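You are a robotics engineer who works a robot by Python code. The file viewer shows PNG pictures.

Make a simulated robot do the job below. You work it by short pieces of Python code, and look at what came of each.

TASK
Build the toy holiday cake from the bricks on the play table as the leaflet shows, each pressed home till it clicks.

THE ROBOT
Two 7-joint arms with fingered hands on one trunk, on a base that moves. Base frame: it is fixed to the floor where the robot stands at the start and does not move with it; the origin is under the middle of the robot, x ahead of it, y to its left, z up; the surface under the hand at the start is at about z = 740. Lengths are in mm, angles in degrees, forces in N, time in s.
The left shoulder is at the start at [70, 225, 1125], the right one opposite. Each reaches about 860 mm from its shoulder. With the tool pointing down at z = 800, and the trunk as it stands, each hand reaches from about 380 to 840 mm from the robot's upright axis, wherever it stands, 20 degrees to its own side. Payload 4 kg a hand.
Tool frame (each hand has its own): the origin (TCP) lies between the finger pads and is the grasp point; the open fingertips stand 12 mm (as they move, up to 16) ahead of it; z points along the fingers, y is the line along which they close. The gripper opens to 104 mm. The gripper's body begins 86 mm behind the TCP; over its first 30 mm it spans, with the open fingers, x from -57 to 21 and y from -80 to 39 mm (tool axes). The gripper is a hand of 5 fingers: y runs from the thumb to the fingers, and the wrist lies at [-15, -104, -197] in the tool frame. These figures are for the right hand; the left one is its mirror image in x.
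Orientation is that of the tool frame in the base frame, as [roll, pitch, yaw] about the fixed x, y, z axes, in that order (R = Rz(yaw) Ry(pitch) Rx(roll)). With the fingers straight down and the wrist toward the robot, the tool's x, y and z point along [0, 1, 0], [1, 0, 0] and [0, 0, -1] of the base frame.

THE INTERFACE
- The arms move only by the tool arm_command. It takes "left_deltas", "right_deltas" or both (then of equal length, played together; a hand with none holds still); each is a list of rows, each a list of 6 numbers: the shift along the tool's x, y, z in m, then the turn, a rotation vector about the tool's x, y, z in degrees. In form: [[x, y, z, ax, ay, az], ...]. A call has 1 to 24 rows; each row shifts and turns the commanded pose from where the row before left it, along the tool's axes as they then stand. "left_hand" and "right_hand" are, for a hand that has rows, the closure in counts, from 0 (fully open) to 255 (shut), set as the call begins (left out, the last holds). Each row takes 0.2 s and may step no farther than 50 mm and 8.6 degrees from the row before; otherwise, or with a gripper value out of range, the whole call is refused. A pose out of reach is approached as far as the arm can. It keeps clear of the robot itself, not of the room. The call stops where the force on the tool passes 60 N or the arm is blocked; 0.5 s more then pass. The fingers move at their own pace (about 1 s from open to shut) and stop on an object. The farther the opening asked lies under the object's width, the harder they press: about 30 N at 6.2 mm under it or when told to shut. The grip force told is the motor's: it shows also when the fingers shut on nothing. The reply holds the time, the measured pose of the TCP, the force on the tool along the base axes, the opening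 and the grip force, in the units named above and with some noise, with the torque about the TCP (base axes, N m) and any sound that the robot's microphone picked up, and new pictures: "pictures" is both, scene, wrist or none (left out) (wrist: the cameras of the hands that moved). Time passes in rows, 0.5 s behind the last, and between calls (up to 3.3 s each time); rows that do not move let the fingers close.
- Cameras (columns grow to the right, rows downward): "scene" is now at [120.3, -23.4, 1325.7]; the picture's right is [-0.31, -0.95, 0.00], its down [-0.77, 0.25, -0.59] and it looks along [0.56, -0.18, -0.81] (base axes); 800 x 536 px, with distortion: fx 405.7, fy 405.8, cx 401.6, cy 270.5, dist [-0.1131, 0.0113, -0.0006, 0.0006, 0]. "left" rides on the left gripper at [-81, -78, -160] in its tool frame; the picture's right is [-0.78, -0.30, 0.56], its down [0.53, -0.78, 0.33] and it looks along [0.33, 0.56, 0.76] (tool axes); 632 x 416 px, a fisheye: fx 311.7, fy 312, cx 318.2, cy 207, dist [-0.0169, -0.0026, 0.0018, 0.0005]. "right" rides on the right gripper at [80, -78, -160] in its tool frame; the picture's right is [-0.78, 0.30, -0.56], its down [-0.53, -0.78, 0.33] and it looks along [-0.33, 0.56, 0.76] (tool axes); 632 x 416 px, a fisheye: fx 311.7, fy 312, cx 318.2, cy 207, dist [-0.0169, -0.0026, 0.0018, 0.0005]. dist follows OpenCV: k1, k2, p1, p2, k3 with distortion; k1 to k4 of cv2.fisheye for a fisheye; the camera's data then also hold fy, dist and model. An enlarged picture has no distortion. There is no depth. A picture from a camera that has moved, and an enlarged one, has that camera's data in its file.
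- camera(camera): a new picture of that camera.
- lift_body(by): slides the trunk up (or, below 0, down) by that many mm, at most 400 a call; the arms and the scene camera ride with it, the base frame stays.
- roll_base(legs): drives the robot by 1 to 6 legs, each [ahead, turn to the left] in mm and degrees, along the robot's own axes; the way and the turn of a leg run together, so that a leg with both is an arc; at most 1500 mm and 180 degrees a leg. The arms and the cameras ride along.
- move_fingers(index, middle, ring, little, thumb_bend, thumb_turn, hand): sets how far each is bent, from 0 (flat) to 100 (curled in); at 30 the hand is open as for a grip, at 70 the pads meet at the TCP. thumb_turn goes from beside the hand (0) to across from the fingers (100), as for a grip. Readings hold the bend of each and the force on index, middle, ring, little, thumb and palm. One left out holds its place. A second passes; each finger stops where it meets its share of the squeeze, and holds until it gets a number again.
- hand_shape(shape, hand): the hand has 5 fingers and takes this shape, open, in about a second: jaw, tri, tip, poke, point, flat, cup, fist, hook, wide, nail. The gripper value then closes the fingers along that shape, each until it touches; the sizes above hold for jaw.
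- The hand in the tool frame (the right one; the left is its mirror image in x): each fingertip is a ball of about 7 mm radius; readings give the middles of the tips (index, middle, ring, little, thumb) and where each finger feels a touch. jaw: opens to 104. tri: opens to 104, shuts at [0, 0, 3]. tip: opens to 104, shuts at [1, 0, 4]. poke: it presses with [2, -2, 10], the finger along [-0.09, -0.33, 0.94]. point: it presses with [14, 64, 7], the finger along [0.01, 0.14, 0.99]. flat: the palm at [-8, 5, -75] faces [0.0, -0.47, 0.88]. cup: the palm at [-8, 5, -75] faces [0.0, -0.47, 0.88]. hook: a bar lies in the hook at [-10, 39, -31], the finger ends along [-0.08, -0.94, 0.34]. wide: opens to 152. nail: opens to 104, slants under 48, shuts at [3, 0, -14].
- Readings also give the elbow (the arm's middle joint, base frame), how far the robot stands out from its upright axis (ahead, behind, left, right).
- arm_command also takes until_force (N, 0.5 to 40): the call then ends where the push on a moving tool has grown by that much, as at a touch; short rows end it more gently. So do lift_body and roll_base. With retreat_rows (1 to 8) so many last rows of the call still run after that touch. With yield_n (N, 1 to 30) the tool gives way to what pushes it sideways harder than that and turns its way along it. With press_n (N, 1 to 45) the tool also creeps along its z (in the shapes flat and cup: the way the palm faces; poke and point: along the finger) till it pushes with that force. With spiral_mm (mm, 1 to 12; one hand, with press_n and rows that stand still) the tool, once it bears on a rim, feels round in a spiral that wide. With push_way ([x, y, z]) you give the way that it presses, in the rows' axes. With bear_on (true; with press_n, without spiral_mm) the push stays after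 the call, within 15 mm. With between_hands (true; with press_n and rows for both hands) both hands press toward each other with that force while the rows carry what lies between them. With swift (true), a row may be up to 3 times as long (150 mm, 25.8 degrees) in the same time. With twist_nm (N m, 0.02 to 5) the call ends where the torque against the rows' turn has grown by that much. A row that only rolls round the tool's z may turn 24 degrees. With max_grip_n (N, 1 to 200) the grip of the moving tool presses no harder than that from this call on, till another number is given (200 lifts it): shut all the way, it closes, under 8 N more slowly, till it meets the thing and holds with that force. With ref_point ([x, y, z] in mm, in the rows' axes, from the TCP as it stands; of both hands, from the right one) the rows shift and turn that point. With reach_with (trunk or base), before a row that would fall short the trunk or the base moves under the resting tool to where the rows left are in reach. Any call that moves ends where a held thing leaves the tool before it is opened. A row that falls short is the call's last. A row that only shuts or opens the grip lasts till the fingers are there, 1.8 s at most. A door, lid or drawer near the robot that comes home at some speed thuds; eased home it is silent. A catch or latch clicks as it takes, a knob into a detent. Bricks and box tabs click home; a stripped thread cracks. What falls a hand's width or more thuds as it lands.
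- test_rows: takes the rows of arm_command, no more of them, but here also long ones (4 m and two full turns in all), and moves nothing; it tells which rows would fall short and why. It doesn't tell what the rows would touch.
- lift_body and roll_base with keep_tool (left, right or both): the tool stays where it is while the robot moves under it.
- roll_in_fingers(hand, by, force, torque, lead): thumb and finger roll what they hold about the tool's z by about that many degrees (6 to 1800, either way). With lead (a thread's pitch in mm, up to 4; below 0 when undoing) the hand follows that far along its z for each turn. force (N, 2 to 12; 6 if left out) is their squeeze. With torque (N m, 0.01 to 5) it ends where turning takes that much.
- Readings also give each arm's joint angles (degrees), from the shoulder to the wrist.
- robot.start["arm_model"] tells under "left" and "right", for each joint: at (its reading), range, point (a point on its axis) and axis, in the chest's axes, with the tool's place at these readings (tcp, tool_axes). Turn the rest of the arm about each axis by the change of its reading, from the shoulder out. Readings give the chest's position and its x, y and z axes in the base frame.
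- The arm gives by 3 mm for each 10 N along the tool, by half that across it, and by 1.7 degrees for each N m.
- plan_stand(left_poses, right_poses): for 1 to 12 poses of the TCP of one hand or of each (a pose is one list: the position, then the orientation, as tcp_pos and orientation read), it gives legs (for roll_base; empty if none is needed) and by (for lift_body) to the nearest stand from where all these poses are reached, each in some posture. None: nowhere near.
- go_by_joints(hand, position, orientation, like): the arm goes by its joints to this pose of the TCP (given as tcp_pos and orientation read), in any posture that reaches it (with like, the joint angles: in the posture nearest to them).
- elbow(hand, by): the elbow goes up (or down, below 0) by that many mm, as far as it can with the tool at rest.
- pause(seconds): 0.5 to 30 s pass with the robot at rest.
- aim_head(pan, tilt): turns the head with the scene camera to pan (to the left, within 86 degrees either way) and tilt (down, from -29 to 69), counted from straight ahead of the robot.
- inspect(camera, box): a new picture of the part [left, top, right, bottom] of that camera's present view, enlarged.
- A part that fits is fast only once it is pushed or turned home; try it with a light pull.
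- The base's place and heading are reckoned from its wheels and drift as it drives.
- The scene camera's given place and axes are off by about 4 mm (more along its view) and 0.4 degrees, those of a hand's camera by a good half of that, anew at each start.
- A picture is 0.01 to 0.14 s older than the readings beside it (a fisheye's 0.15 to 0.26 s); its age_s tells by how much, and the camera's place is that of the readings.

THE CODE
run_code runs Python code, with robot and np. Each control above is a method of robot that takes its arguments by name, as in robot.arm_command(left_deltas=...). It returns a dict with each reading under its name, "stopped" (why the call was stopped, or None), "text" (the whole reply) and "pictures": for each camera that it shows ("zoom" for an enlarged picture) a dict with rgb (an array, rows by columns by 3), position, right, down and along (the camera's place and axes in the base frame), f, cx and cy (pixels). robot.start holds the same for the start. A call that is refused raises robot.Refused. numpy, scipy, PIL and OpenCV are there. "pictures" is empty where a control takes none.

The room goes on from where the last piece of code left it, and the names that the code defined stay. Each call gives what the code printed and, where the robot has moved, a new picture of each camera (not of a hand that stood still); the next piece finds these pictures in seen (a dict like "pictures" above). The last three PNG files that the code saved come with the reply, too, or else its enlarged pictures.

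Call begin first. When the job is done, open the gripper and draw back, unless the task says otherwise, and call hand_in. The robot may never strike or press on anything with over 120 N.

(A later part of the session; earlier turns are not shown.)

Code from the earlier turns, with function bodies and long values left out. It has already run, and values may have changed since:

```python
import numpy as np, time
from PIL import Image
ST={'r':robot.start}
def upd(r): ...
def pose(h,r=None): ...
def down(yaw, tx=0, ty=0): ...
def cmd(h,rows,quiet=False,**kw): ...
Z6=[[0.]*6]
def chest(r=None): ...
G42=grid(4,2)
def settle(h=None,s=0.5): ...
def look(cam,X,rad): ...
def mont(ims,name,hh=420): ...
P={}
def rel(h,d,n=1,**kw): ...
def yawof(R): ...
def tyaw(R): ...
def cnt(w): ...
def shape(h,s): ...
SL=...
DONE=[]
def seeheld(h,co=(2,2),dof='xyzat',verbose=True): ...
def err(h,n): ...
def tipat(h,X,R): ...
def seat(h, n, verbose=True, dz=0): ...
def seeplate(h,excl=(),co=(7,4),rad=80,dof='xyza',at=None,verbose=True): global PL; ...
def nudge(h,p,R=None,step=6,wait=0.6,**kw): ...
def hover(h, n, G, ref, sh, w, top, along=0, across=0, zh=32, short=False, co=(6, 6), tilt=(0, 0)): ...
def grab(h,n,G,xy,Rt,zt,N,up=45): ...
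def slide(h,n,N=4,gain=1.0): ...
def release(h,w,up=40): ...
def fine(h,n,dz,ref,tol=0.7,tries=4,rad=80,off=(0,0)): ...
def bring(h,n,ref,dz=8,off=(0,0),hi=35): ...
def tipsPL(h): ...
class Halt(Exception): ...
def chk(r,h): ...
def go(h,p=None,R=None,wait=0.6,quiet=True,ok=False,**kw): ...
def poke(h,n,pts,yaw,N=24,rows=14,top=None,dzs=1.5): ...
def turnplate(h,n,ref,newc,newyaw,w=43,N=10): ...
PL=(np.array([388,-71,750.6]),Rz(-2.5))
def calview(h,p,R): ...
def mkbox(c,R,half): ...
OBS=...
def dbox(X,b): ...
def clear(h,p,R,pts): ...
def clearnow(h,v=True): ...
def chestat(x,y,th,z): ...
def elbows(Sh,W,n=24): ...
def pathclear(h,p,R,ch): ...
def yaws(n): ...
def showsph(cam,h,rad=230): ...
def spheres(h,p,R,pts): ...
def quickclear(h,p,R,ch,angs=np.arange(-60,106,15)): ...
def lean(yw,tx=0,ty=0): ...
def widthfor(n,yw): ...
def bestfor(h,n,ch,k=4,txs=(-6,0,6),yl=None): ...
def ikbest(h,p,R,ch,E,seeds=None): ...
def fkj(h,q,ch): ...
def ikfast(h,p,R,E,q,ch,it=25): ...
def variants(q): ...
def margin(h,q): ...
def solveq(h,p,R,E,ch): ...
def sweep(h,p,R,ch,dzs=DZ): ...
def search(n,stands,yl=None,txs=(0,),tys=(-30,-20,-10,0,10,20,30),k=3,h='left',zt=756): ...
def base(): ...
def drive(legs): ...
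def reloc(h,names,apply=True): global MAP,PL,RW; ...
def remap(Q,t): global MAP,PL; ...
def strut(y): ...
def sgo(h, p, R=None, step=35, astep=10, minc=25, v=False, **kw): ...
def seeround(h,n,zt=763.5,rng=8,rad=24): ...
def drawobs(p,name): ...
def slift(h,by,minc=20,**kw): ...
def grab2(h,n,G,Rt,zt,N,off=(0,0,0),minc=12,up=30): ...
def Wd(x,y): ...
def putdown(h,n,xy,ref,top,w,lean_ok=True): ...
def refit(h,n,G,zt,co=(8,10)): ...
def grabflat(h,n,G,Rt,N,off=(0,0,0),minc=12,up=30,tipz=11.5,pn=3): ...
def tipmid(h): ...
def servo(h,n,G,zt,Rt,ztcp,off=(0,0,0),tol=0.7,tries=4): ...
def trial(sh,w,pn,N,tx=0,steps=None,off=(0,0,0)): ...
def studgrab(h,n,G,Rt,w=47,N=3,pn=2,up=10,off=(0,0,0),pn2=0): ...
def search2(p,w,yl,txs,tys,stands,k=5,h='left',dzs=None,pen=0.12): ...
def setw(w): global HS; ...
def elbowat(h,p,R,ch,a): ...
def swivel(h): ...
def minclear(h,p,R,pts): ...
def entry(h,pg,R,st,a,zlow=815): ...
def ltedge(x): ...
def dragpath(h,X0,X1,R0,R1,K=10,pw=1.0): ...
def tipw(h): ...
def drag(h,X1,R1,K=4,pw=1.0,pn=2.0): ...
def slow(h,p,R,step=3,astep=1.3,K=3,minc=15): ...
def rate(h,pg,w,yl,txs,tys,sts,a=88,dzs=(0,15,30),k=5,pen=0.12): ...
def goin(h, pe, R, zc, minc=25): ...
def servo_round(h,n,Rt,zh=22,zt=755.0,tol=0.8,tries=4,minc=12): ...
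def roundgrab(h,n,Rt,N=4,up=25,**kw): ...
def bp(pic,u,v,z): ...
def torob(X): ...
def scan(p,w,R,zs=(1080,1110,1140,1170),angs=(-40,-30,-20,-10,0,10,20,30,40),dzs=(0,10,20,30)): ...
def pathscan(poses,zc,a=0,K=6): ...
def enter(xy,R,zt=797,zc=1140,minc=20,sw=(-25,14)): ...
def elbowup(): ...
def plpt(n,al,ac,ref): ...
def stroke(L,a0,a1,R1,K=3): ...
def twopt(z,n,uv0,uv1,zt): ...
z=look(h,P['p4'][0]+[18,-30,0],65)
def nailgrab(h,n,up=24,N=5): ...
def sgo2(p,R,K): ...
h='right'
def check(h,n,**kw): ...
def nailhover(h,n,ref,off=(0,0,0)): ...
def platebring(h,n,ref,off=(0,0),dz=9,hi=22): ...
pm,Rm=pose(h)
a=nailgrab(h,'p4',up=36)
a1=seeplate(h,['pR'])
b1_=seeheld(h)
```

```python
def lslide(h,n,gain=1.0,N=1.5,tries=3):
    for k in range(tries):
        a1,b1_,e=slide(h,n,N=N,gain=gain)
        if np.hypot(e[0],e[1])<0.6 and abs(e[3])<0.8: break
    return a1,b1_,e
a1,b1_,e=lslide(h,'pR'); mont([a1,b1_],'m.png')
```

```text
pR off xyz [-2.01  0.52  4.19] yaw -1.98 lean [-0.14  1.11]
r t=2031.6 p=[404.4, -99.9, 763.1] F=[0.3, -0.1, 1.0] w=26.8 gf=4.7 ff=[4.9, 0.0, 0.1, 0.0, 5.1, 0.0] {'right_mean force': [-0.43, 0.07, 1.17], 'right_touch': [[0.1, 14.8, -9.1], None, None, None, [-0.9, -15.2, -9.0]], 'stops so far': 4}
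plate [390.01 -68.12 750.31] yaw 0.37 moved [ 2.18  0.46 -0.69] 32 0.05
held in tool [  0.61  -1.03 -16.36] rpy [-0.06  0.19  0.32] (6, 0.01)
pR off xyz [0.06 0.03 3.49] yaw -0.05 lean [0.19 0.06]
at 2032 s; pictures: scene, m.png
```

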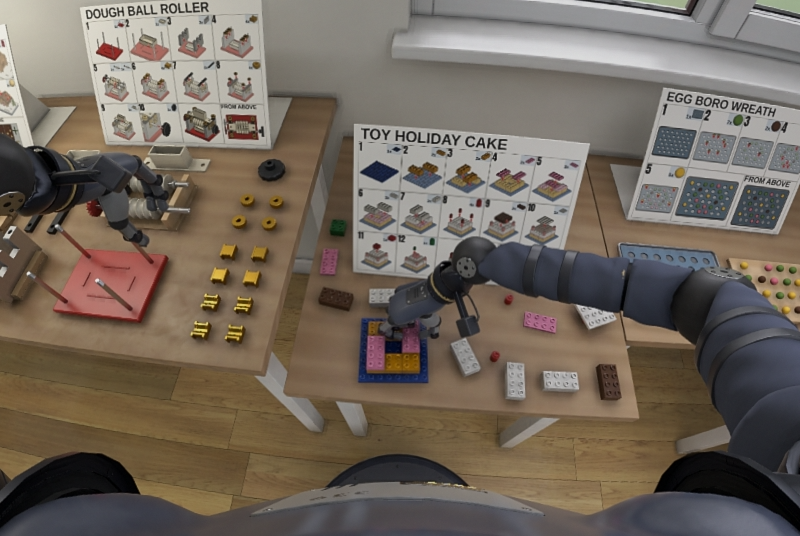

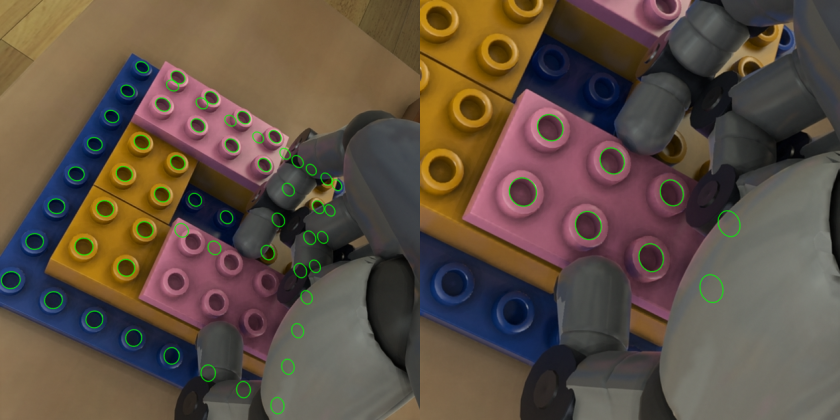

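```python
release(h,40,up=50); a0=check(h,'pR',dz=3)
print(poke(h,'pR',[(0,0)],45,N=28)); 
go(h,pose(h)[0]+[30,-20,15],None); a=check(h,'pR'); mont([a0,a],'m.png')
```

```text
plate [389.02 -67.45 750.44] yaw 0.46 moved [-0.99  0.67  0.14] 43 0.05
pR seat [0.1  0.12 3.21] yaw -0.05 lean [ 0.06 -0.09] (8, 0.02) (28, 0.04)
index [ 15.05 -30.69  30.57] thumb [  3.77 -42.74  69.97]
r t=2046.8 p=[409.1, -100.1, 780.4] F=[-3.2, -5.8, 29.4] w=0.1 gf=0.1 ff=[36.1, 0.0, 0.0, 0.1, 0.0, 0.1] {'right_mean force': [-2.98, -5.09, 24.71], 'right_touch': [[1.3, 1.9, 8.5], None, None, None, None], 'heard': 'click', 'stops so far': 4}
['click']
plate [388.32 -67.51 751.55] yaw 0.25 moved [-1.49  0.16  0.39] 42 0.06
pR seat [ 0.22  0.23 -0.32] yaw -0.10 lean [-0.06  0.21] (8, 0.03) (28, 0.03)
at 2051 s; pictures: scene, right, m.png
```

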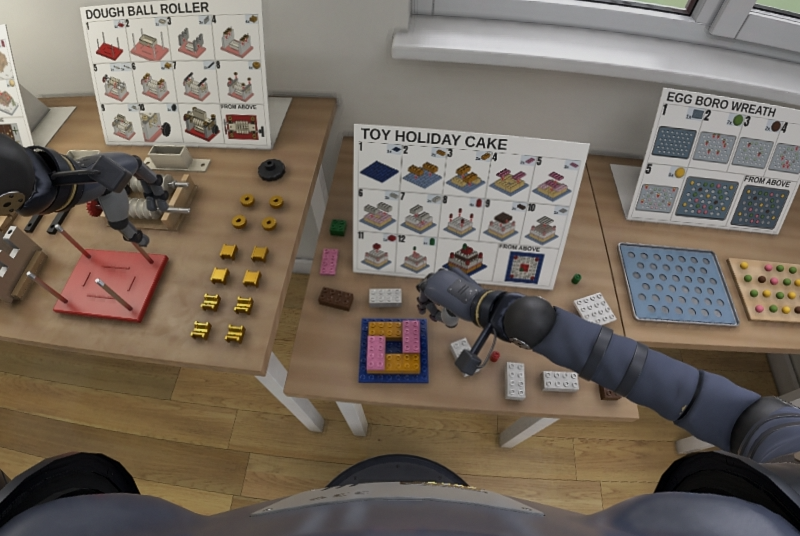

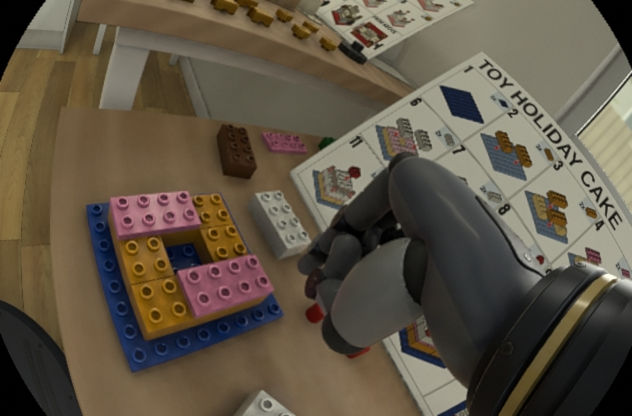

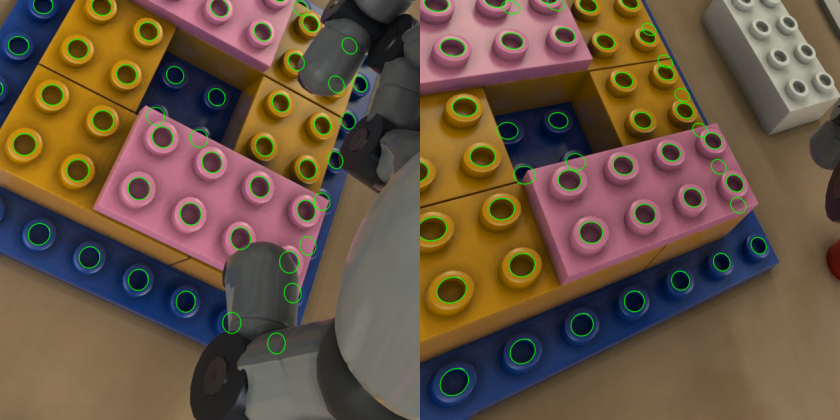

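```python
DONE.append('pR')
a0=nailhover(h,'p1',0,off=(6.5,0,0))
a=nailgrab(h,'p1',up=36)
a1,b1_,e=platebring(h,'pF',0,off=(-0.9,-0.9),dz=11,hi=24); tipsPL(h); mont([a,a1,b1_],'m.png')
```

```text
clear [('board', 55, 0), ('stR', 115, 5), ('stL', 267, 20)] q [0.4, 44.3, -32.4, 110.5, 4.6, -63.9, 61.7] elbow [91.3, -530.8, 1034.0]
fit [ 448.39 -357.98  751.75] [   0.      0.   -104.23] {'n': 172, 'studs': 7, 'mad': 0.03, 'r': 2.9, 'sc': 0.47}
fit [ 449.18 -356.49  749.75] [   0.      0.   -104.24] {'n': 185, 'studs': 8, 'mad': 0.03, 'r': 2.89, 'sc': 0.49}
  servo [  0.27   6.36 -15.75]
fit [ 448.22 -357.11  751.33] [   0.      0.   -104.04] {'n': 189, 'studs': 8, 'mad': 0.02, 'r': 2.88, 'sc': 0.5}
  servo [ 0.41 -0.17 -0.97]
clear [('board', 38, 2), ('stR', 123, 5), ('stL', 259, 20)] q [1.2, 41.4, -35.2, 103.9, 1.5, -59.1, 62.6] elbow [96.9, -512.4, 1020.0]
r t=2067.2 p=[452.5, -351.3, 733.4] F=[-0.9, 0.1, 4.4] w=42.4 gf=0.0 ff=[4.7, 0.1, 0.0, 0.0, 0.1, 0.0] {'right_mean force': [-0.05, -0.23, 2.07], 'right_touch': [[4.7, 25.8, -5.6], None, None, None, None], 'stops so far': 4}
r t=2070.4 p=[449.8, -351.8, 733.6] F=[-0.9, -0.4, 3.2] w=26.2 gf=4.7 ff=[6.7, 0.1, 0.0, 0.1, 6.9, 0.0] {'right_mean force': [-1.05, -0.59, 3.38], 'right_touch': [[1.7, 15.4, -10.5], None, None, None, [-0.1, -17.5, -10.3]], 'stops so far': 4}
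[1.6, 20.4, -12.7] [1.9, -22.3, -15.3]
clear [('board', 31, 2), ('stR', 129, 5), ('stL', 260, 20)] q [1.3, 39.5, -35.7, 99.9, -0.2, -56.3, 62.8] elbow [97.8, -508.3, 1016.0]
r t=2073.4 p=[451.9, -353.1, 769.9] F=[-0.1, -0.1, 0.0] w=25.7 gf=5.3 ff=[5.1, 0.0, 0.0, 0.0, 5.1, 0.0] {'right_mean force': [0.04, -0.06, -0.14], 'right_touch': [[1.4, 15.4, -9.7], None, None, None, [-0.6, -17.4, -8.9]], 'stops so far': 4}
held in tool [ -5.8   -0.71 -16.82] rpy [   0.2    -5.15 -103.71] (5, 0.03)
plate z 786.701638354433
plate [389.28 -66.87 751.64] yaw 0.28 moved [0.96 0.64 0.09] 33 0.07
pF off xyz [-2.8  -2.05 25.73] yaw -0.64 lean [-2.34  2.8 ]
pF off xyz [-2.   -1.68 11.75] yaw 0.18 lean [-0.33 -0.1 ]
pF off xyz [-2.05 -0.63 10.8 ] yaw 0.13 lean [0.34 0.11]
pF off xyz [-0.87 -1.34 11.84] yaw 0.11 lean [0.31 0.14]
index [-11.06  -9.4   33.62] thumb [-53.29  -9.69  36.13]
at 2084 s; pictures: scene, right, m.png
```

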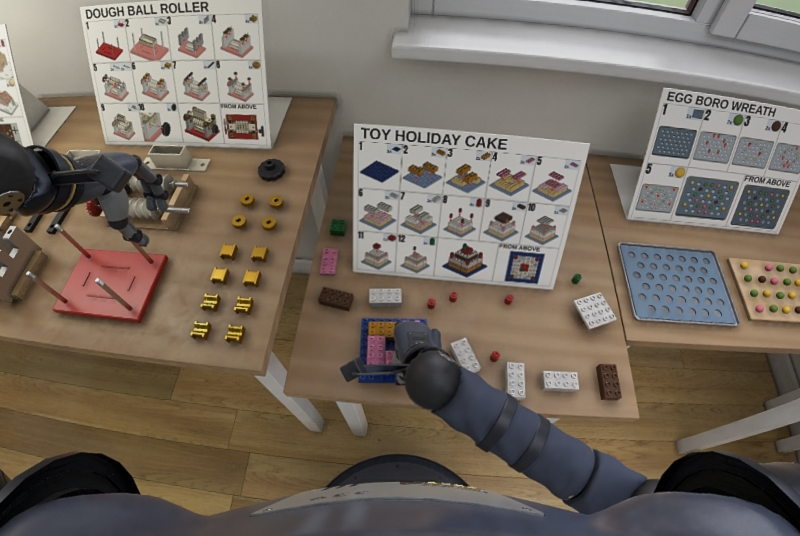

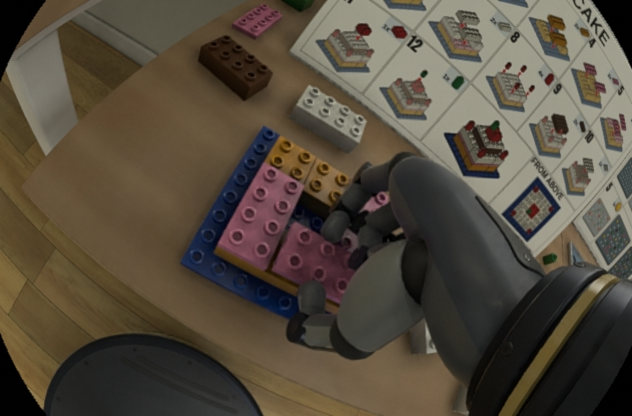

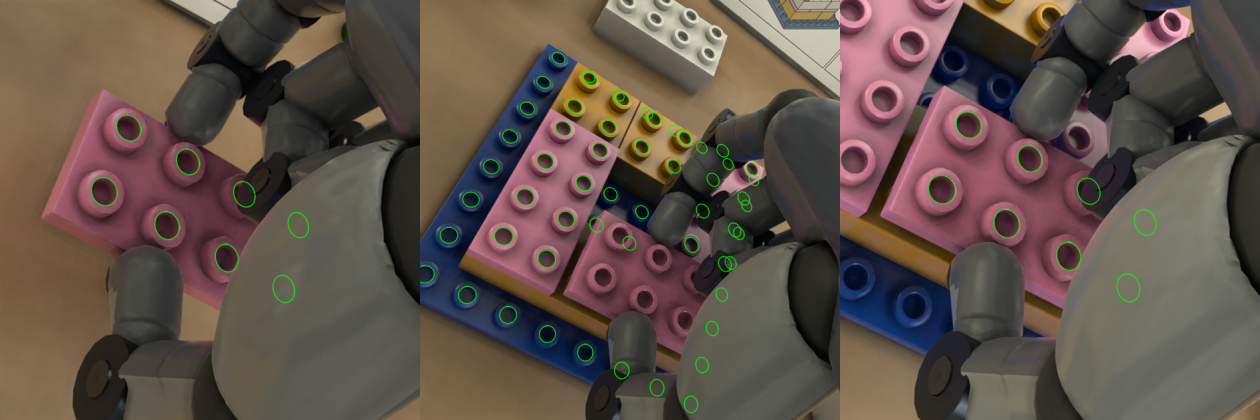

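```python
r=rel(h,[0,0,-10],n=13,until_force=1.5); settle()
a1=seeplate(h,['pF']); b1_=seeheld(h); e=err(h,'pF')
if e[2]<5.5 and (np.hypot(e[0],e[1])>0.6 or abs(e[3])>0.8): a1,b1_,e=lslide(h,'pF')
mont([a1,b1_],'m.png')
```

```text
r t=2086.4 p=[356.6, -77.2, 765.4] F=[-0.3, -0.5, 0.6] w=25.9 gf=5.0 ff=[5.5, 0.0, 0.0, 0.1, 5.6, 0.1] STOP=stopped in row 11 (right hand): the force on the tool changed by as much as was asked; the {'right_touch': [[0.0, 14.7, -9.7], None, None, None, [-1.0, -16.0, -8.4]], 'stops so far': 4}
plate [388.6  -66.92 751.42] yaw 0.42 moved [-1.16  0.63  0.14] 35 0.08
held in tool [ -5.75  -0.73 -17.08] rpy [ -2.02   0.36 -89.1 ] (5, 0.03)
pF off xyz [ 0.21 -2.02  4.51] yaw 0.48 lean [ 2.03 -0.34]
pF off xyz [ 0.21 -2.02  4.51] yaw 0.48 lean [ 2.03 -0.34]
r t=2088.8 p=[357.3, -75.8, 764.1] F=[-1.2, -1.1, 2.4] w=26.3 gf=5.0 ff=[5.5, 0.1, 0.1, 0.0, 6.4, 0.0] {'right_mean force': [0.38, -0.09, 0.72], 'right_touch': [[0.1, 15.1, -8.8], None, None, None, [-0.7, -15.7, -8.1]], 'stops so far': 4}
plate [389.   -67.76 751.36] yaw 0.41 moved [ 0.39 -0.84 -0.06] 34 0.05
held in tool [ -5.73  -0.79 -17.44] rpy [ -0.87  -0.19 -89.64] (5, 0.03)
pF off xyz [0.12 0.03 3.5 ] yaw -0.04 lean [0.87 0.19]
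at 2089 s; pictures: scene, right, m.png
```

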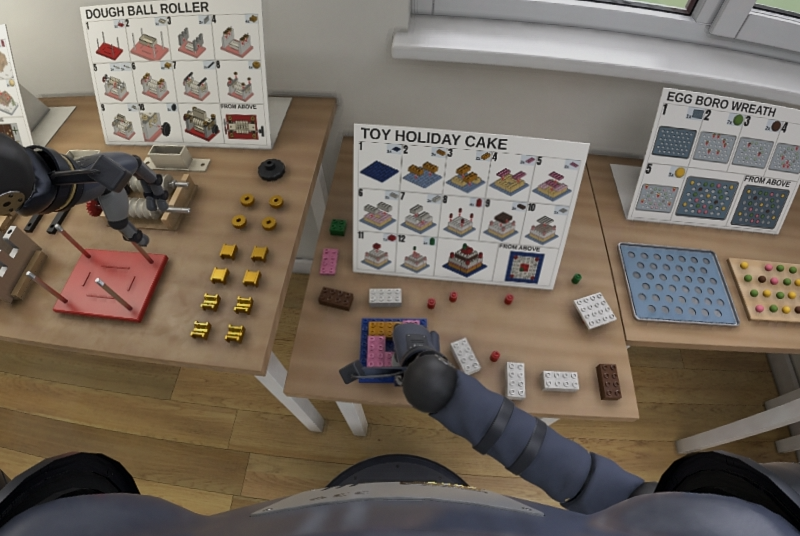

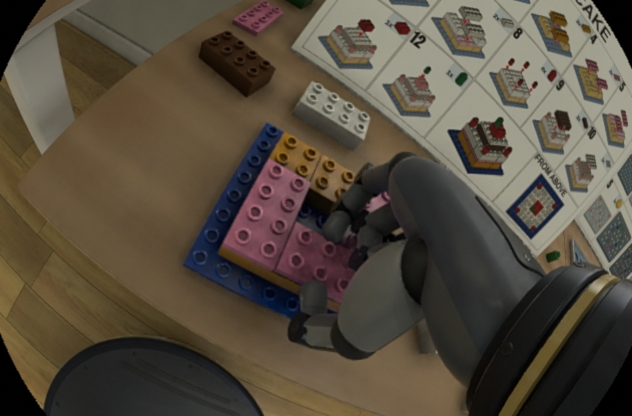

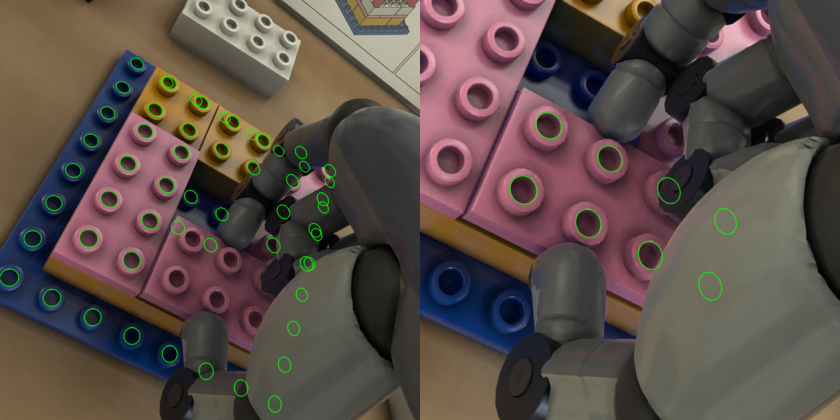

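```python
release(h,40,up=50); a0=check(h,'pF',dz=3)
print(poke(h,'pF',[(0,0)],45,N=28)); 
go(h,pose(h)[0]+[40,-10,15],None); a=check(h,'pF'); mont([a0,a],'m.png')
```

```text
plate [389.11 -67.83 751.41] yaw 0.48 moved [ 0.12 -0.07  0.05] 37 0.09
pF seat [ 0.15 -0.06  3.13] yaw 0.03 lean [0.34 0.16] (7, 0.03) (22, 0.04)
index [-33.37 -18.24  30.22] thumb [-45.15 -30.01  71.63]
r t=2103.7 p=[358.6, -86.4, 780.6] F=[-2.8, -3.8, 27.4] w=0.0 gf=0.0 ff=[28.3, 0.0, 0.0, 0.0, 0.1, 0.1] {'right_mean force': [-1.77, -4.89, 24.67], 'right_touch': [[-0.1, 1.9, 10.2], None, None, None, None], 'heard': 'click', 'stops so far': 4}
['click']
plate [388.68 -67.93 751.65] yaw 0.52 moved [-1.28 -0.91  1.1 ] 40 0.05
pF seat [ 0.21  0.08 -0.44] yaw 0.12 lean [ 0.03 -0.13] (8, 0.03) (38, 0.06)
at 2108 s; pictures: scene, right, m.png
```

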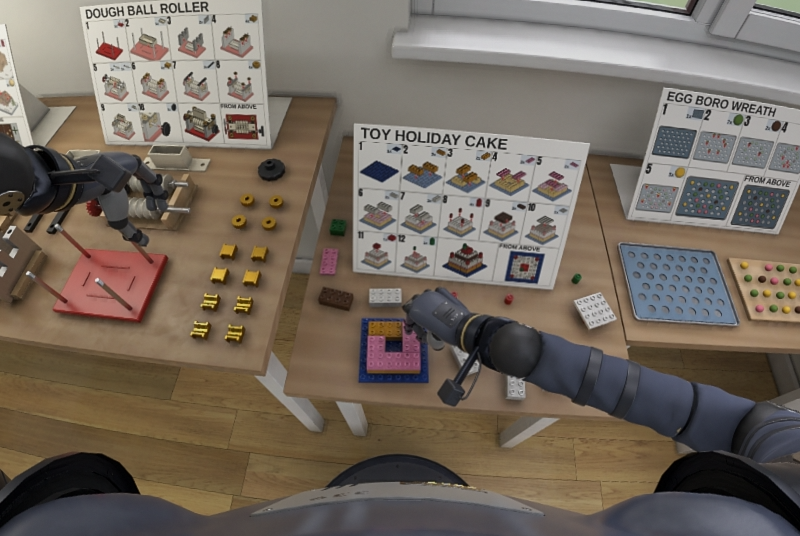

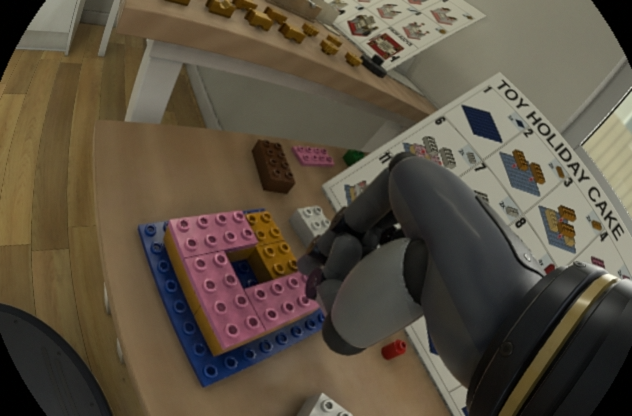

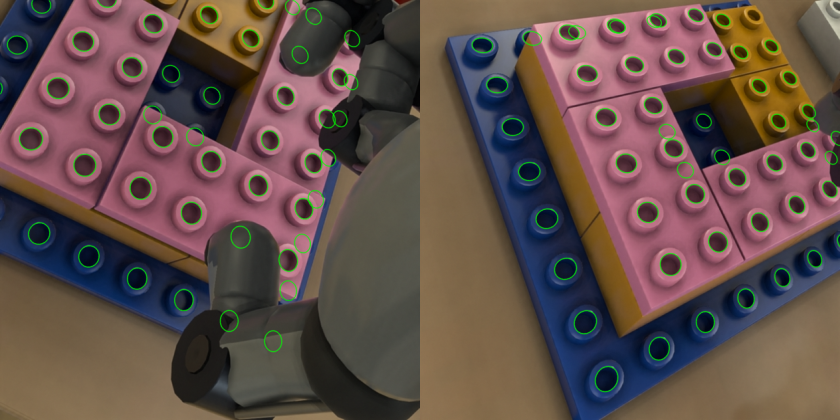

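```python
DONE.append('pF')
go(h,pose(h)[0]+[0,0,30],None,wait=0); shape(h,'tri'); cmd(h,Z6,grip=cnt(43),quiet=True); setw(43)
sgo(h,[450,-20,840],down(30),step=60,astep=15)
ims=[refit(h,'b1',G42,763.5,co=(7,5)),refit(h,'p3',G42,750.7,co=(7,5)),refit(h,'w1',G42,763.5,co=(7,5))]; mont(ims,'m.png')
print(swivel(h)); ch=chest(); y0=yawof(P['b1'][1]); pg=np.r_[P['b1'][0][:2],759]
for w,R in [(43,lean(y0-90,0,0)),(43,lean(y0-90,0,10)),(43,lean(y0-90,0,-10)),(76,down(y0))]:
    setw(w); pts=elbowat(h,pg,R,ch,110)
    print(w,round(tyaw(R)),np.round(R[:,2],2),None if pts is None else (minclear(h,pg,R,pts),np.linalg.norm(pts[5]-pts[1])))
```

```text
least 105 clear [('ltable', 105, 3), ('board', 109, 0), ('stL', 113, 8)] q [31.9, 15.2, -66.9, 101.2, 11.2, -70.7, 42.2] elbow [248.7, -369.0, 1005.6]
fit [492.55  51.54 763.72] [ 0.    0.   76.19] {'n': 196, 'studs': 8, 'mad': 0.02, 'r': 2.88, 'sc': 0.5}
fit [585.3   75.79 750.98] [ 0.    0.   -1.03] {'n': 196, 'studs': 8, 'mad': 0.01, 'r': 2.87, 'sc': 0.5}
fit [496.59 -47.58 763.72] [  0.     0.   -88.21] {'n': 148, 'studs': 6, 'mad': 0.02, 'r': 2.91, 'sc': 0.41}
138.0
43 -14 [ 0. -0. -1.] ((np.float64(9.2), 'lstuff', 20), np.float64(581.2953030386273))
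43 -14 [ 0.04  0.17 -0.98] ((np.float64(35.5), 'lstuff', 20), np.float64(559.7753284908042))
43 -14 [-0.04 -0.17 -0.98] ((np.float64(-10.0), 'lstuff', 20), np.float64(607.5024040635024))
76 76 [ 0.  0. -1.] ((np.float64(18.2), 'ltable', 4), np.float64(579.5982126142361))
at 2114 s; pictures: scene, right, m.png
```

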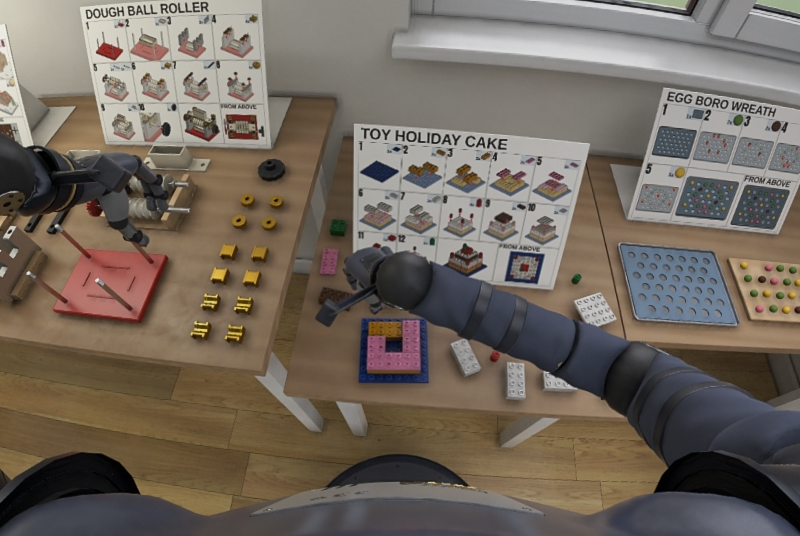

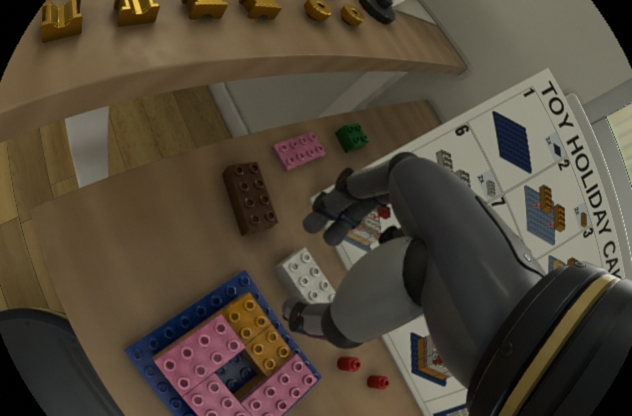

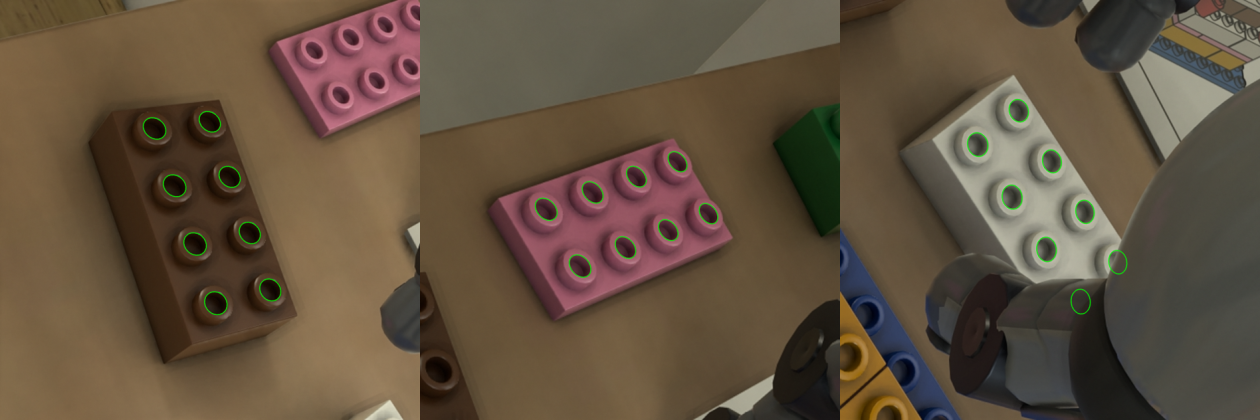

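```python
setw(43); Rt=lean(y0-90,0,12)
sgo(h,np.r_[pg[:2],800]+Rt@[-4,0,0],Rt,step=30,astep=12,minc=20)
refit(h,'b1',G42,763.5,co=(3,3))
a=grab2(h,'b1',G42,Rt,758.5,12,off=(-4,0.8,0),up=45)
sgo(h,[470,-40,830],Rt,step=50,minc=20)
b_=putdown(h,'b1',np.array([462,-240.]),0,763.5,43); print(P['b1'][0],yawof(P['b1'][1])); mont([a,b_],'m.png')
```

```text
least 55 clear [('board', 55, 0), ('ltable', 57, 14), ('lstuff', 73, 20)] q [29.0, -4.0, -65.8, 76.2, -10.8, -75.8, 87.0] elbow [238.4, -262.0, 991.8]
fit [492.76  51.13 763.73] [ 0.    0.   76.32] {'n': 196, 'studs': 8, 'mad': 0.03, 'r': 2.89, 'sc': 0.5}
least 43 clear [('board', 43, 0), ('lstuff', 53, 20), ('ltable', 55, 14)] q [31.5, -3.8, -70.7, 70.8, -8.3, -71.4, 92.3] elbow [246.8, -263.5, 1000.5]
r t=2124.0 p=[495.0, 46.0, 760.8] F=[-0.2, -0.1, 0.8] w=24.7 gf=11.7 ff=[6.3, 4.8, 0.0, 0.1, 10.8, 0.0] {'right_mean force': [0.03, 0.24, 0.14], 'right_touch': [[8.8, 14.0, 5.2], [-9.2, 15.3, 4.3], None, None, [0.1, -16.8, 2.7]], 'stops so far': 4}
clear [('board', 34, 0), ('lstuff', 47, 20), ('ltable', 57, 20)] q [40.2, -1.9, -84.0, 68.8, 1.9, -70.0, 102.5] elbow [284.2, -270.9, 1024.9]
r t=2126.8 p=[492.9, 44.2, 805.2] F=[0.1, 0.4, -0.5] w=24.9 gf=12.4 ff=[7.4, 4.7, 0.0, 0.1, 11.7, 0.0] {'right_mean force': [0.41, 0.18, -0.11], 'right_touch': [[8.7, 13.5, 3.6], [-8.3, 15.2, 3.7], None, None, [0.9, -16.8, 2.3]], 'stops so far': 4}
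held in tool [ 5.   -1.31 -2.26] rpy [ 0.19  0.6  77.13] (7, 0.05)
least 66 clear [('board', 79, 0), ('stL', 106, 4), ('ltable', 147, 1)] q [40.8, 15.7, -81.4, 98.3, 4.5, -82.6, 99.9] elbow [286.6, -372.1, 1035.6]
least 78 clear [('board', 78, 0), ('stR', 90, 7), ('stL', 195, 3)] q [43.0, 55.2, -80.1, 116.0, 18.4, -53.6, 84.0] elbow [217.0, -562.6, 1125.7]
least 55 clear [('board', 55, 0), ('stR', 98, 7), ('stL', 208, 3)] q [38.9, 52.6, -81.8, 108.8, 11.8, -47.5, 86.6] elbow [212.1, -550.3, 1108.3]
held in tool [ 4.82 -1.3  -2.41] rpy [ 0.52 -0.02 91.94] (7, 0.05)
r t=2140.8 p=[463.5, -242.6, 760.7] F=[0.1, -0.5, 0.6] w=24.9 gf=11.7 ff=[6.0, 4.9, 0.0, 0.0, 11.1, 0.0] STOP=stopped in row 14 (right hand): the force on the tool changed by as much as was asked; the {'right_touch': [[8.6, 13.6, 5.3], [-8.4, 14.4, 3.7], None, None, [0.3, -17.3, 3.6]], 'stops so far': 4}
put at [ 462.18 -238.42  764.11]
fit [ 463.1 -238.   763.5] [ 0.    0.   92.64] {'n': 188, 'studs': 8, 'mad': 0.06, 'r': 2.93, 'sc': 0.5}
[ 463.1 -238.   763.5] 92.6376756928982
at 2144 s; pictures: scene, right, m.png
```

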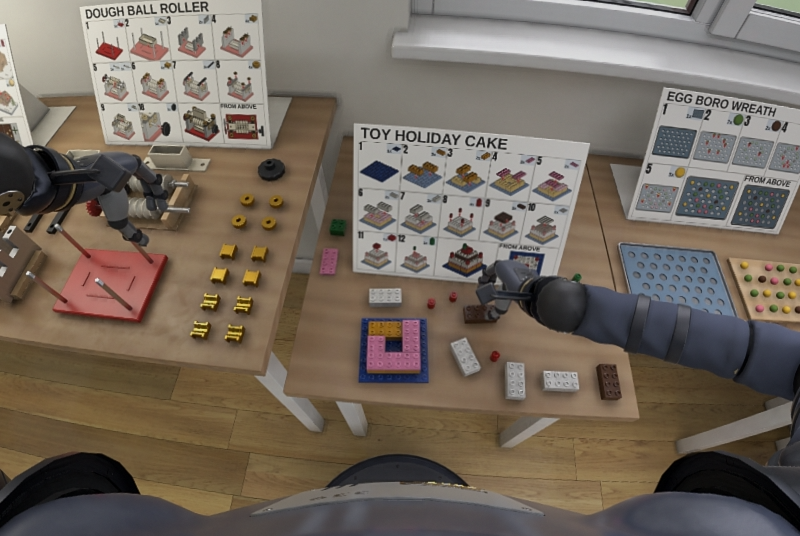

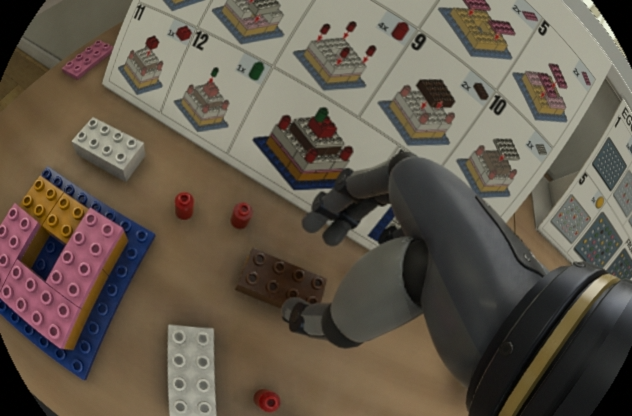

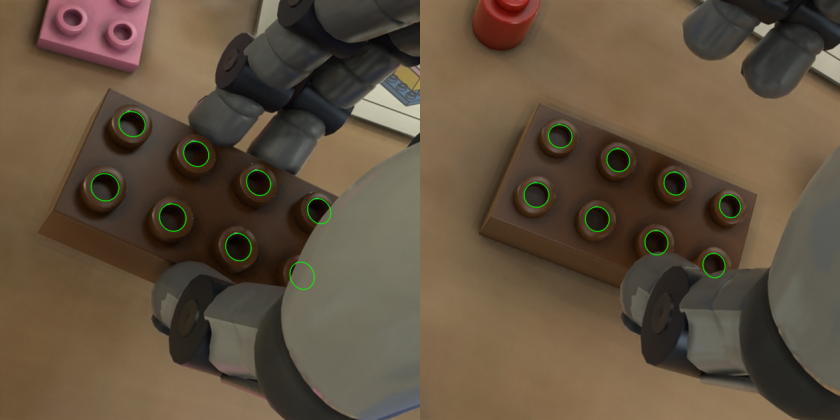

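```python
go(h,pose(h)[0]+[0,0,40],down(10),wait=0); shape(h,'poke'); settle(); setw('poke')
X,u,v=plpt('p3',-16,0,0); X[2]=753.3; print(X)
res=[]
for zc in (1200,1240,1275):
    ch=chestat(*chest()[0][:2],yawof(chest()[1]),zc)
    for yw in range(10,91,10):
        for tx in (-25,-19,-10,0):
            for ty in (-20,-10,0,10,20):
                R=lean(yw,tx,ty); p=tipat(h,X,R); pts=elbowat(h,p,R,ch,110)
                if pts is None: continue
                D=np.linalg.norm(pts[5]-pts[1])
                if D>612: continue
                m=min(minclear(h,p+[0,0,dz],R,pts) for dz in (0,20)); f=R@[-0.09,-0.33,0.94]
                res.append((m[0]-0.3*np.degrees(np.arccos(-f[2])),zc,yw,tx,ty,m,round(D),round(np.degrees(np.arccos(-f[2])))))
res.sort(key=lambda t:-t[0])
for zc in (1200,1240,1275):
    for r_ in [r_ for r_ in res if r_[1]==zc][:4]: print(r_[1:])
```

```text
[569.3   76.08 753.3 ]
(1200, 70, -25, -10, (np.float64(17.9), 'ltable', 3), 567, 15)
(1200, 60, -19, 0, (np.float64(13.7), 'board', 16), 571, 5)
(1200, 50, -19, 0, (np.float64(13.7), 'board', 11), 558, 5)
(1200, 60, -25, -10, (np.float64(16.4), 'ltable', 3), 554, 15)
(1240, 70, -25, -10, (np.float64(17.9), 'ltable', 3), 590, 15)
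(1240, 60, -19, 0, (np.float64(13.7), 'board', 16), 592, 5)
(1240, 50, -19, 0, (np.float64(13.7), 'board', 11), 580, 5)
(1240, 60, -25, -10, (np.float64(16.4), 'ltable', 3), 577, 15)
(1275, 70, -25, -10, (np.float64(17.9), 'ltable', 3), 611, 15)
(1275, 50, -19, 0, (np.float64(13.7), 'board', 11), 600, 5)
(1275, 60, -25, -10, (np.float64(16.4), 'ltable', 3), 599, 15)
(1275, 80, -25, -20, (np.float64(18.3), 'ltable', 3), 611, 24)
at 2148 s; pictures: scene, right
```

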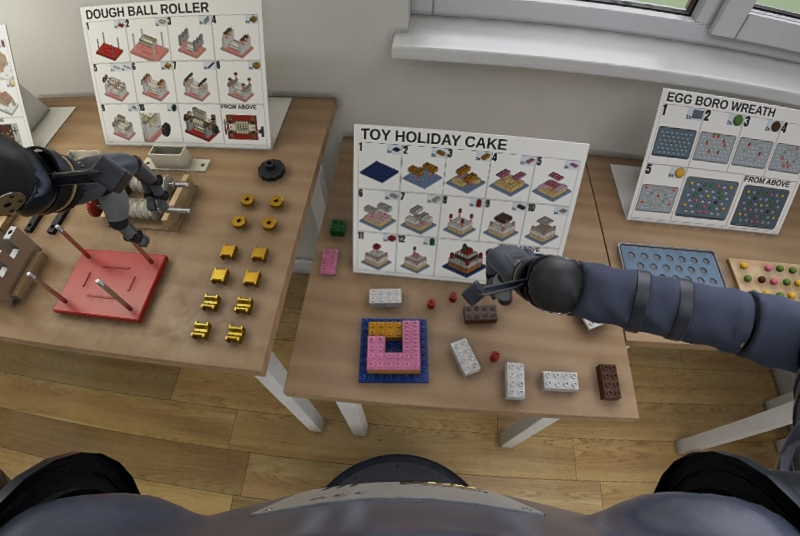

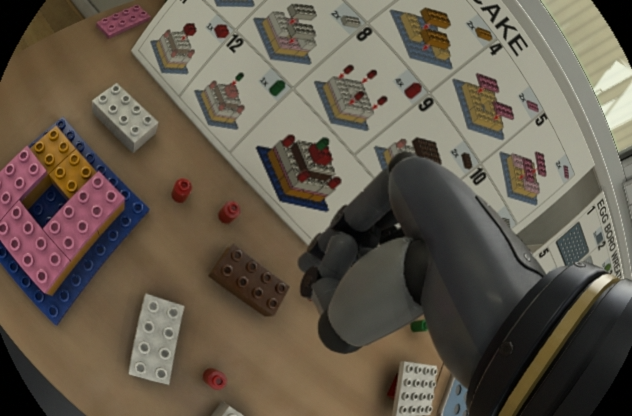

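```python
res=[]; ch=chestat(*chest()[0][:2],yawof(chest()[1]),1245)
for yw in range(20,91,10):
    for tx in (-45,-40,-35,-30,-25):
        for ty in (-25,-20,-15,-10,-5,0,10,20):
            R=lean(yw,tx,ty); p=tipat(h,X,R); pts=elbowat(h,p,R,ch,100)
            if pts is None: continue
            D=np.linalg.norm(pts[5]-pts[1])
            if D>605: continue
            m=min(minclear(h,p+[0,0,dz],R,pts) for dz in (0,12)); f=R@[-0.09,-0.33,0.94]; S,rr=spheres(h,p,R,pts); low=(S[1:,2]-rr[1:]); low[1]=999
            res.append((m[0]-0.2*np.degrees(np.arccos(-f[2])),yw,tx,ty,m,round(D),round(np.degrees(np.arccos(-f[2]))),round(low.min()),int(low.argmin()+1)))
res.sort(key=lambda t:-t[0])
for r_ in res[:12]: print(r_[1:])
```

```text
(40, -45, -15, (np.float64(24.7), 'board', 11), 594, 31, 754, 13)
(80, -30, -20, (np.float64(23.4), 'board', 11), 597, 25, 767, 13)
(60, -40, -25, (np.float64(24.6), 'ltable', 3), 588, 33, 756, 13)
(80, -30, -25, (np.float64(23.8), 'ltable', 9), 591, 30, 765, 13)
(40, -40, -15, (np.float64(22.9), 'ltable', 3), 586, 27, 759, 13)
(50, -40, -20, (np.float64(23.2), 'ltable', 3), 585, 30, 758, 13)
(70, -35, -25, (np.float64(23.4), 'board', 11), 586, 31, 761, 13)
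(50, -45, -20, (np.float64(23.8), 'board', 11), 594, 33, 753, 13)
(70, -25, -10, (np.float64(20.1), 'ltable', 3), 593, 15, 773, 12)
(50, -45, -25, (np.float64(24.1), 'ltable', 4), 597, 36, 751, 13)
(70, -30, -20, (np.float64(21.9), 'ltable', 3), 583, 25, 767, 13)
(80, -25, -15, (np.float64(20.3), 'ltable', 9), 600, 20, 772, 12)
at 2148 s; pictures: none, as the robot has not moved
```

```python
upd(robot.lift_body(by=1245-chest()[0][2])); settle()
Rt=lean(75,-28,-15)
sgo(h,[450,-60,850],lean(60,-20,-10),step=70,astep=15)
sgo(h,tipat(h,[500,55,780],Rt),Rt,step=40,astep=10,minc=18)
a=refit(h,'p3',G42,750.7,co=(3,3)); X,u,v=plpt('p3',-16,0,0); print(X,swivel(h))
sgo(h,tipat(h,X+[0,0,14],Rt),Rt,step=18,minc=14,until_force=3); print(tipw(h))
z=look(h,X,45); mont([a,z['rgb']],'m.png')
```

```text
least 93 clear [('stL', 127, 11), ('board', 130, 0), ('ltable', 158, 3)] q [52.3, 37.5, -94.0, 112.9, 1.9, -35.0, 50.6] elbow [290.3, -486.4, 1074.4]
least 46 clear [('ltable', 46, 3), ('board', 67, 0), ('lstuff', 91, 3)] q [45.9, 16.7, -89.8, 77.3, -7.8, -7.1, 46.0] elbow [302.8, -379.9, 1021.2]
fit failed
Traceback (most recent call last):
  File "code204", line 5, in <module>
    a=refit(h,'p3',G42,750.7,co=(3,3)); X,u,v=plpt('p3',-16,0,0); print(X,swivel(h))
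  File "code74", line 6, in refit
    if not i or i['studs']<min(6,len(G)) or i['mad']>0.1: overlay(z,[(G,c,R)],'poor.png'); raise Halt('part fit poor')
                                                                                           ^^^^^^^^^^^^^^^^^^^^^^^^^^^
Halt: part fit poor
at 2158 s; pictures: scene, right, left, poor.png
```

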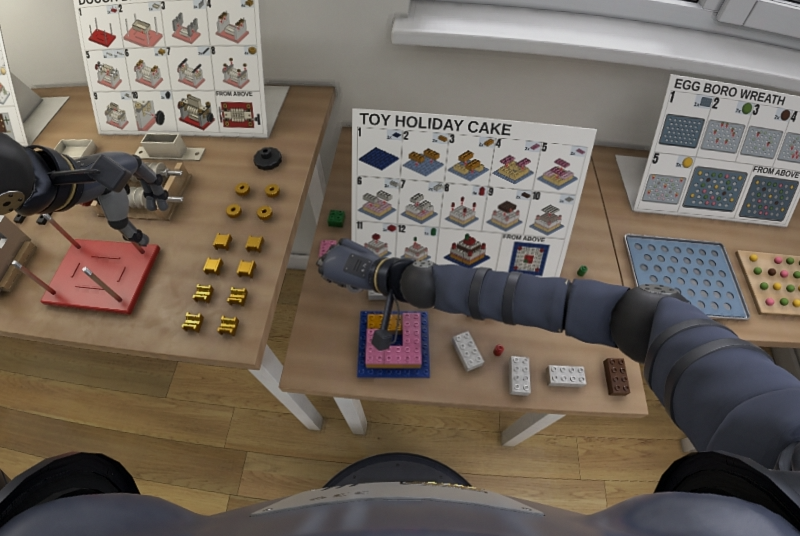

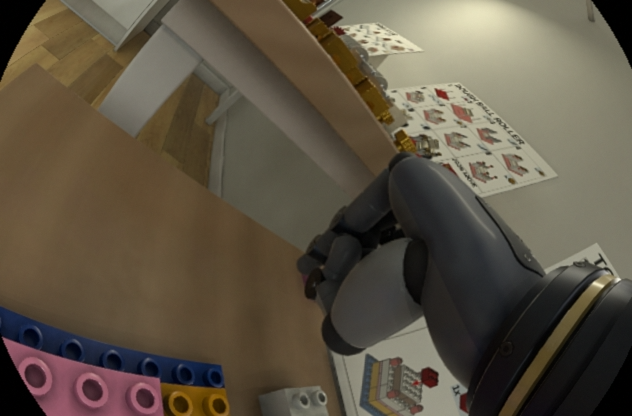

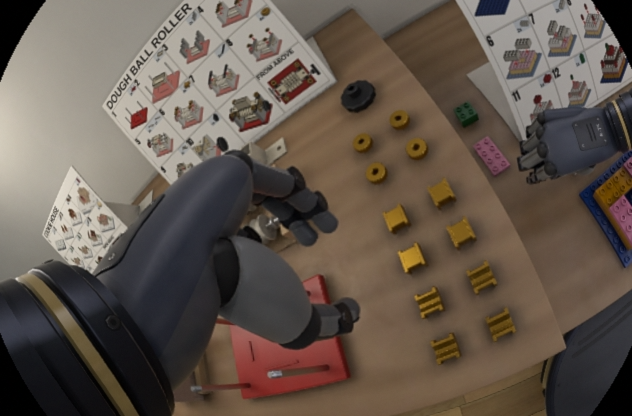

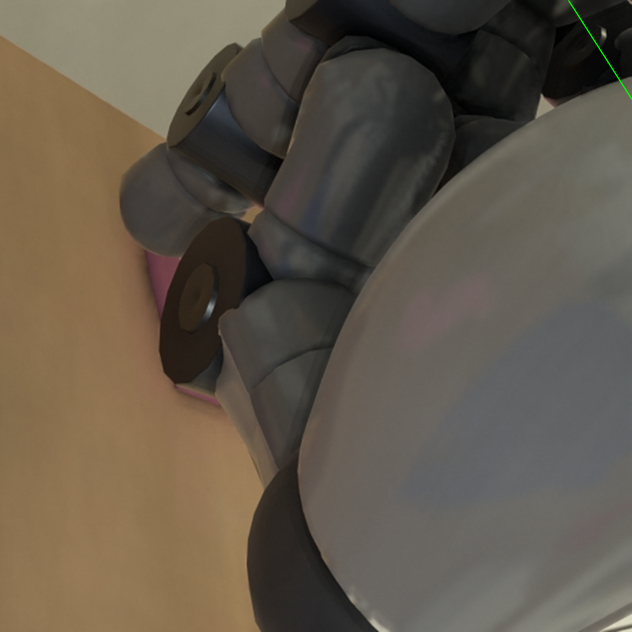

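```python
def cakeobs():
    top=PL[0][2]+max(SL[n][4] for n in DONE); OBS['cake']=(np.r_[PL[0][:2],(740+top)/2],PL[1].copy(),np.array([48,48,(top-740)/2]))
cakeobs()
X,u,v=plpt('p3',-16,0,0); X[2]=753.3
S,rr=spheres(h,tipat(h,X,Rt),Rt,fkj(h,np.array(ST['r'][h+'_joint angles']),chest())[2]); print('camera',S[20],'thumb',S[13])
sgo(h,tipat(h,X+[0,0,12],Rt),Rt,step=18,minc=14,until_force=3); print(tipw(h))
pic=robot.inspect(camera='left',box=[440,90,600,200])
```

```text
camera [415.01 -29.2  840.95] thumb [538.92  29.9  784.03]
least 23 clear [('board', 23, 11), ('ltable', 24, 3), ('cake', 52, 20)] q [51.3, 6.7, -92.3, 56.1, -4.5, 3.8, 48.1] elbow [331.3, -321.6, 1039.3]
[568.94  74.08 767.32]
at 2163 s; pictures: scene, right, 2567_zoom.png
```

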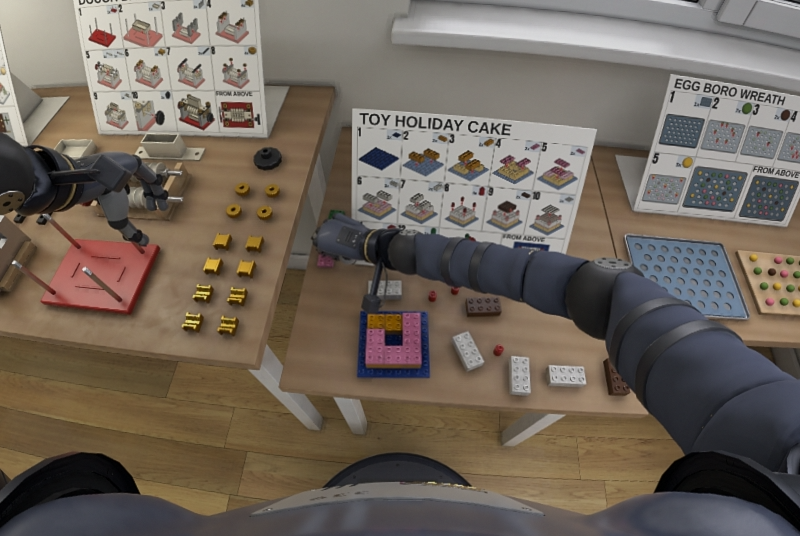

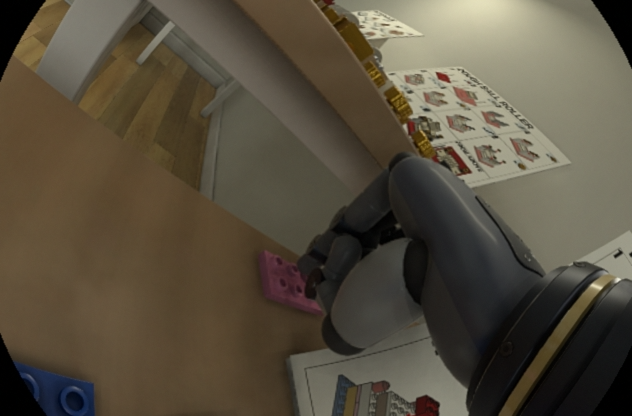

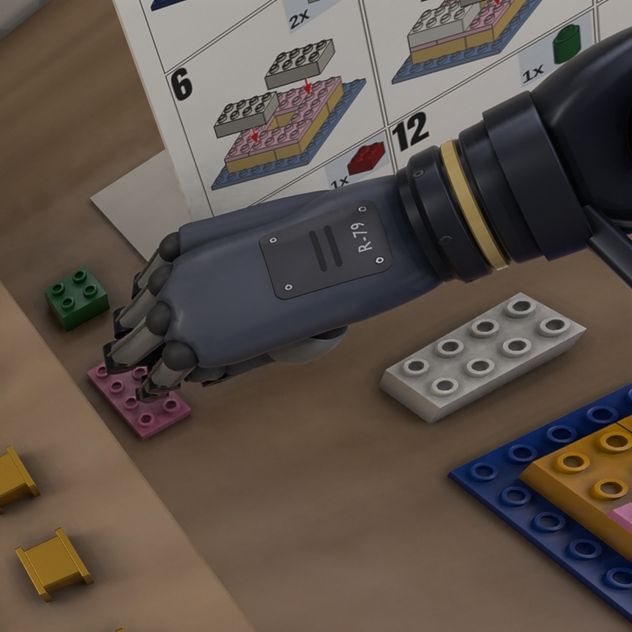

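```python
pm,Rm=pose(h); d=X+[0,0,4]-tipw(h)
chk(rel(h,d,n=6,until_force=2,quiet=True),h)
way=[float(v) for v in pose(h)[1].T@[0,0,-1]]
r=cmd(h,Z6*8,press_n=2,push_way=way); print(tipw(h))
if tipw(h)[2]<756:
    drag(h,np.array([452,56,0.]),lean(75,-12,-3),K=4)
    chk(rel(h,[0,0,35],n=6,quiet=True),h); settle()
    sgo(h,[480,40,800],down(85),step=30,minc=20)
    z=look(h,[468,56,750],55); Image.fromarray(z['rgb']).save('m.png')
```

```text
r t=2166.2 p=[571.2, 75.9, 756.4] F=[0.3, -0.4, 0.3] w=0.0 gf=0.0 ff=[0.9, 0.0, 0.1, 0.0, 0.0, 0.1] {'right_mean force': [-0.18, -0.27, 0.96], 'right_touch': [[3.1, -1.1, 6.6], None, None, None, None], 'stops so far': 4}
[571.16  78.46 753.63]
[538.31  68.85 752.31] [0.2, 0.3, 1.1] 1.3 clear [('board', 31, 11), ('ltable', 32, 4), ('cake', 52, 20)] q [53.8, 7.9, -99.4, 60.9, -1.3, -0.3, 51.6] elbow [335.9, -326.7, 1046.2]
[509.96  64.5  750.84] [0.4, 0.3, 3.7] 2.6 clear [('ltable', 35, 4), ('cake', 41, 14), ('board', 47, 11)] q [58.8, 9.3, -107.5, 68.2, 3.9, -5.0, 55.2] elbow [350.6, -335.5, 1067.0]
[481.94  61.16 753.54] [0.8, 1.2, 2.0] 2.1 clear [('cake', 31, 14), ('ltable', 40, 4), ('board', 66, 11)] q [63.8, 9.5, -114.5, 74.2, 9.4, -8.2, 57.6] elbow [363.9, -336.9, 1089.5]
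[451.25  55.46 754.89] [0.4, -1.6, 4.1] 4.6 clear [('cake', 27, 13), ('ltable', 44, 4), ('board', 85, 11)] q [68.2, 8.8, -120.4, 79.1, 15.1, -10.4, 59.3] elbow [374.5, -329.3, 1111.8]
least 39 clear [('ltable', 39, 9), ('cake', 72, 12), ('board', 80, 11)] q [91.9, -8.7, -146.9, 72.7, 16.6, 10.4, 86.5] elbow [392.9, -236.3, 1234.1]
at 2179 s; pictures: scene, right, m.png
```

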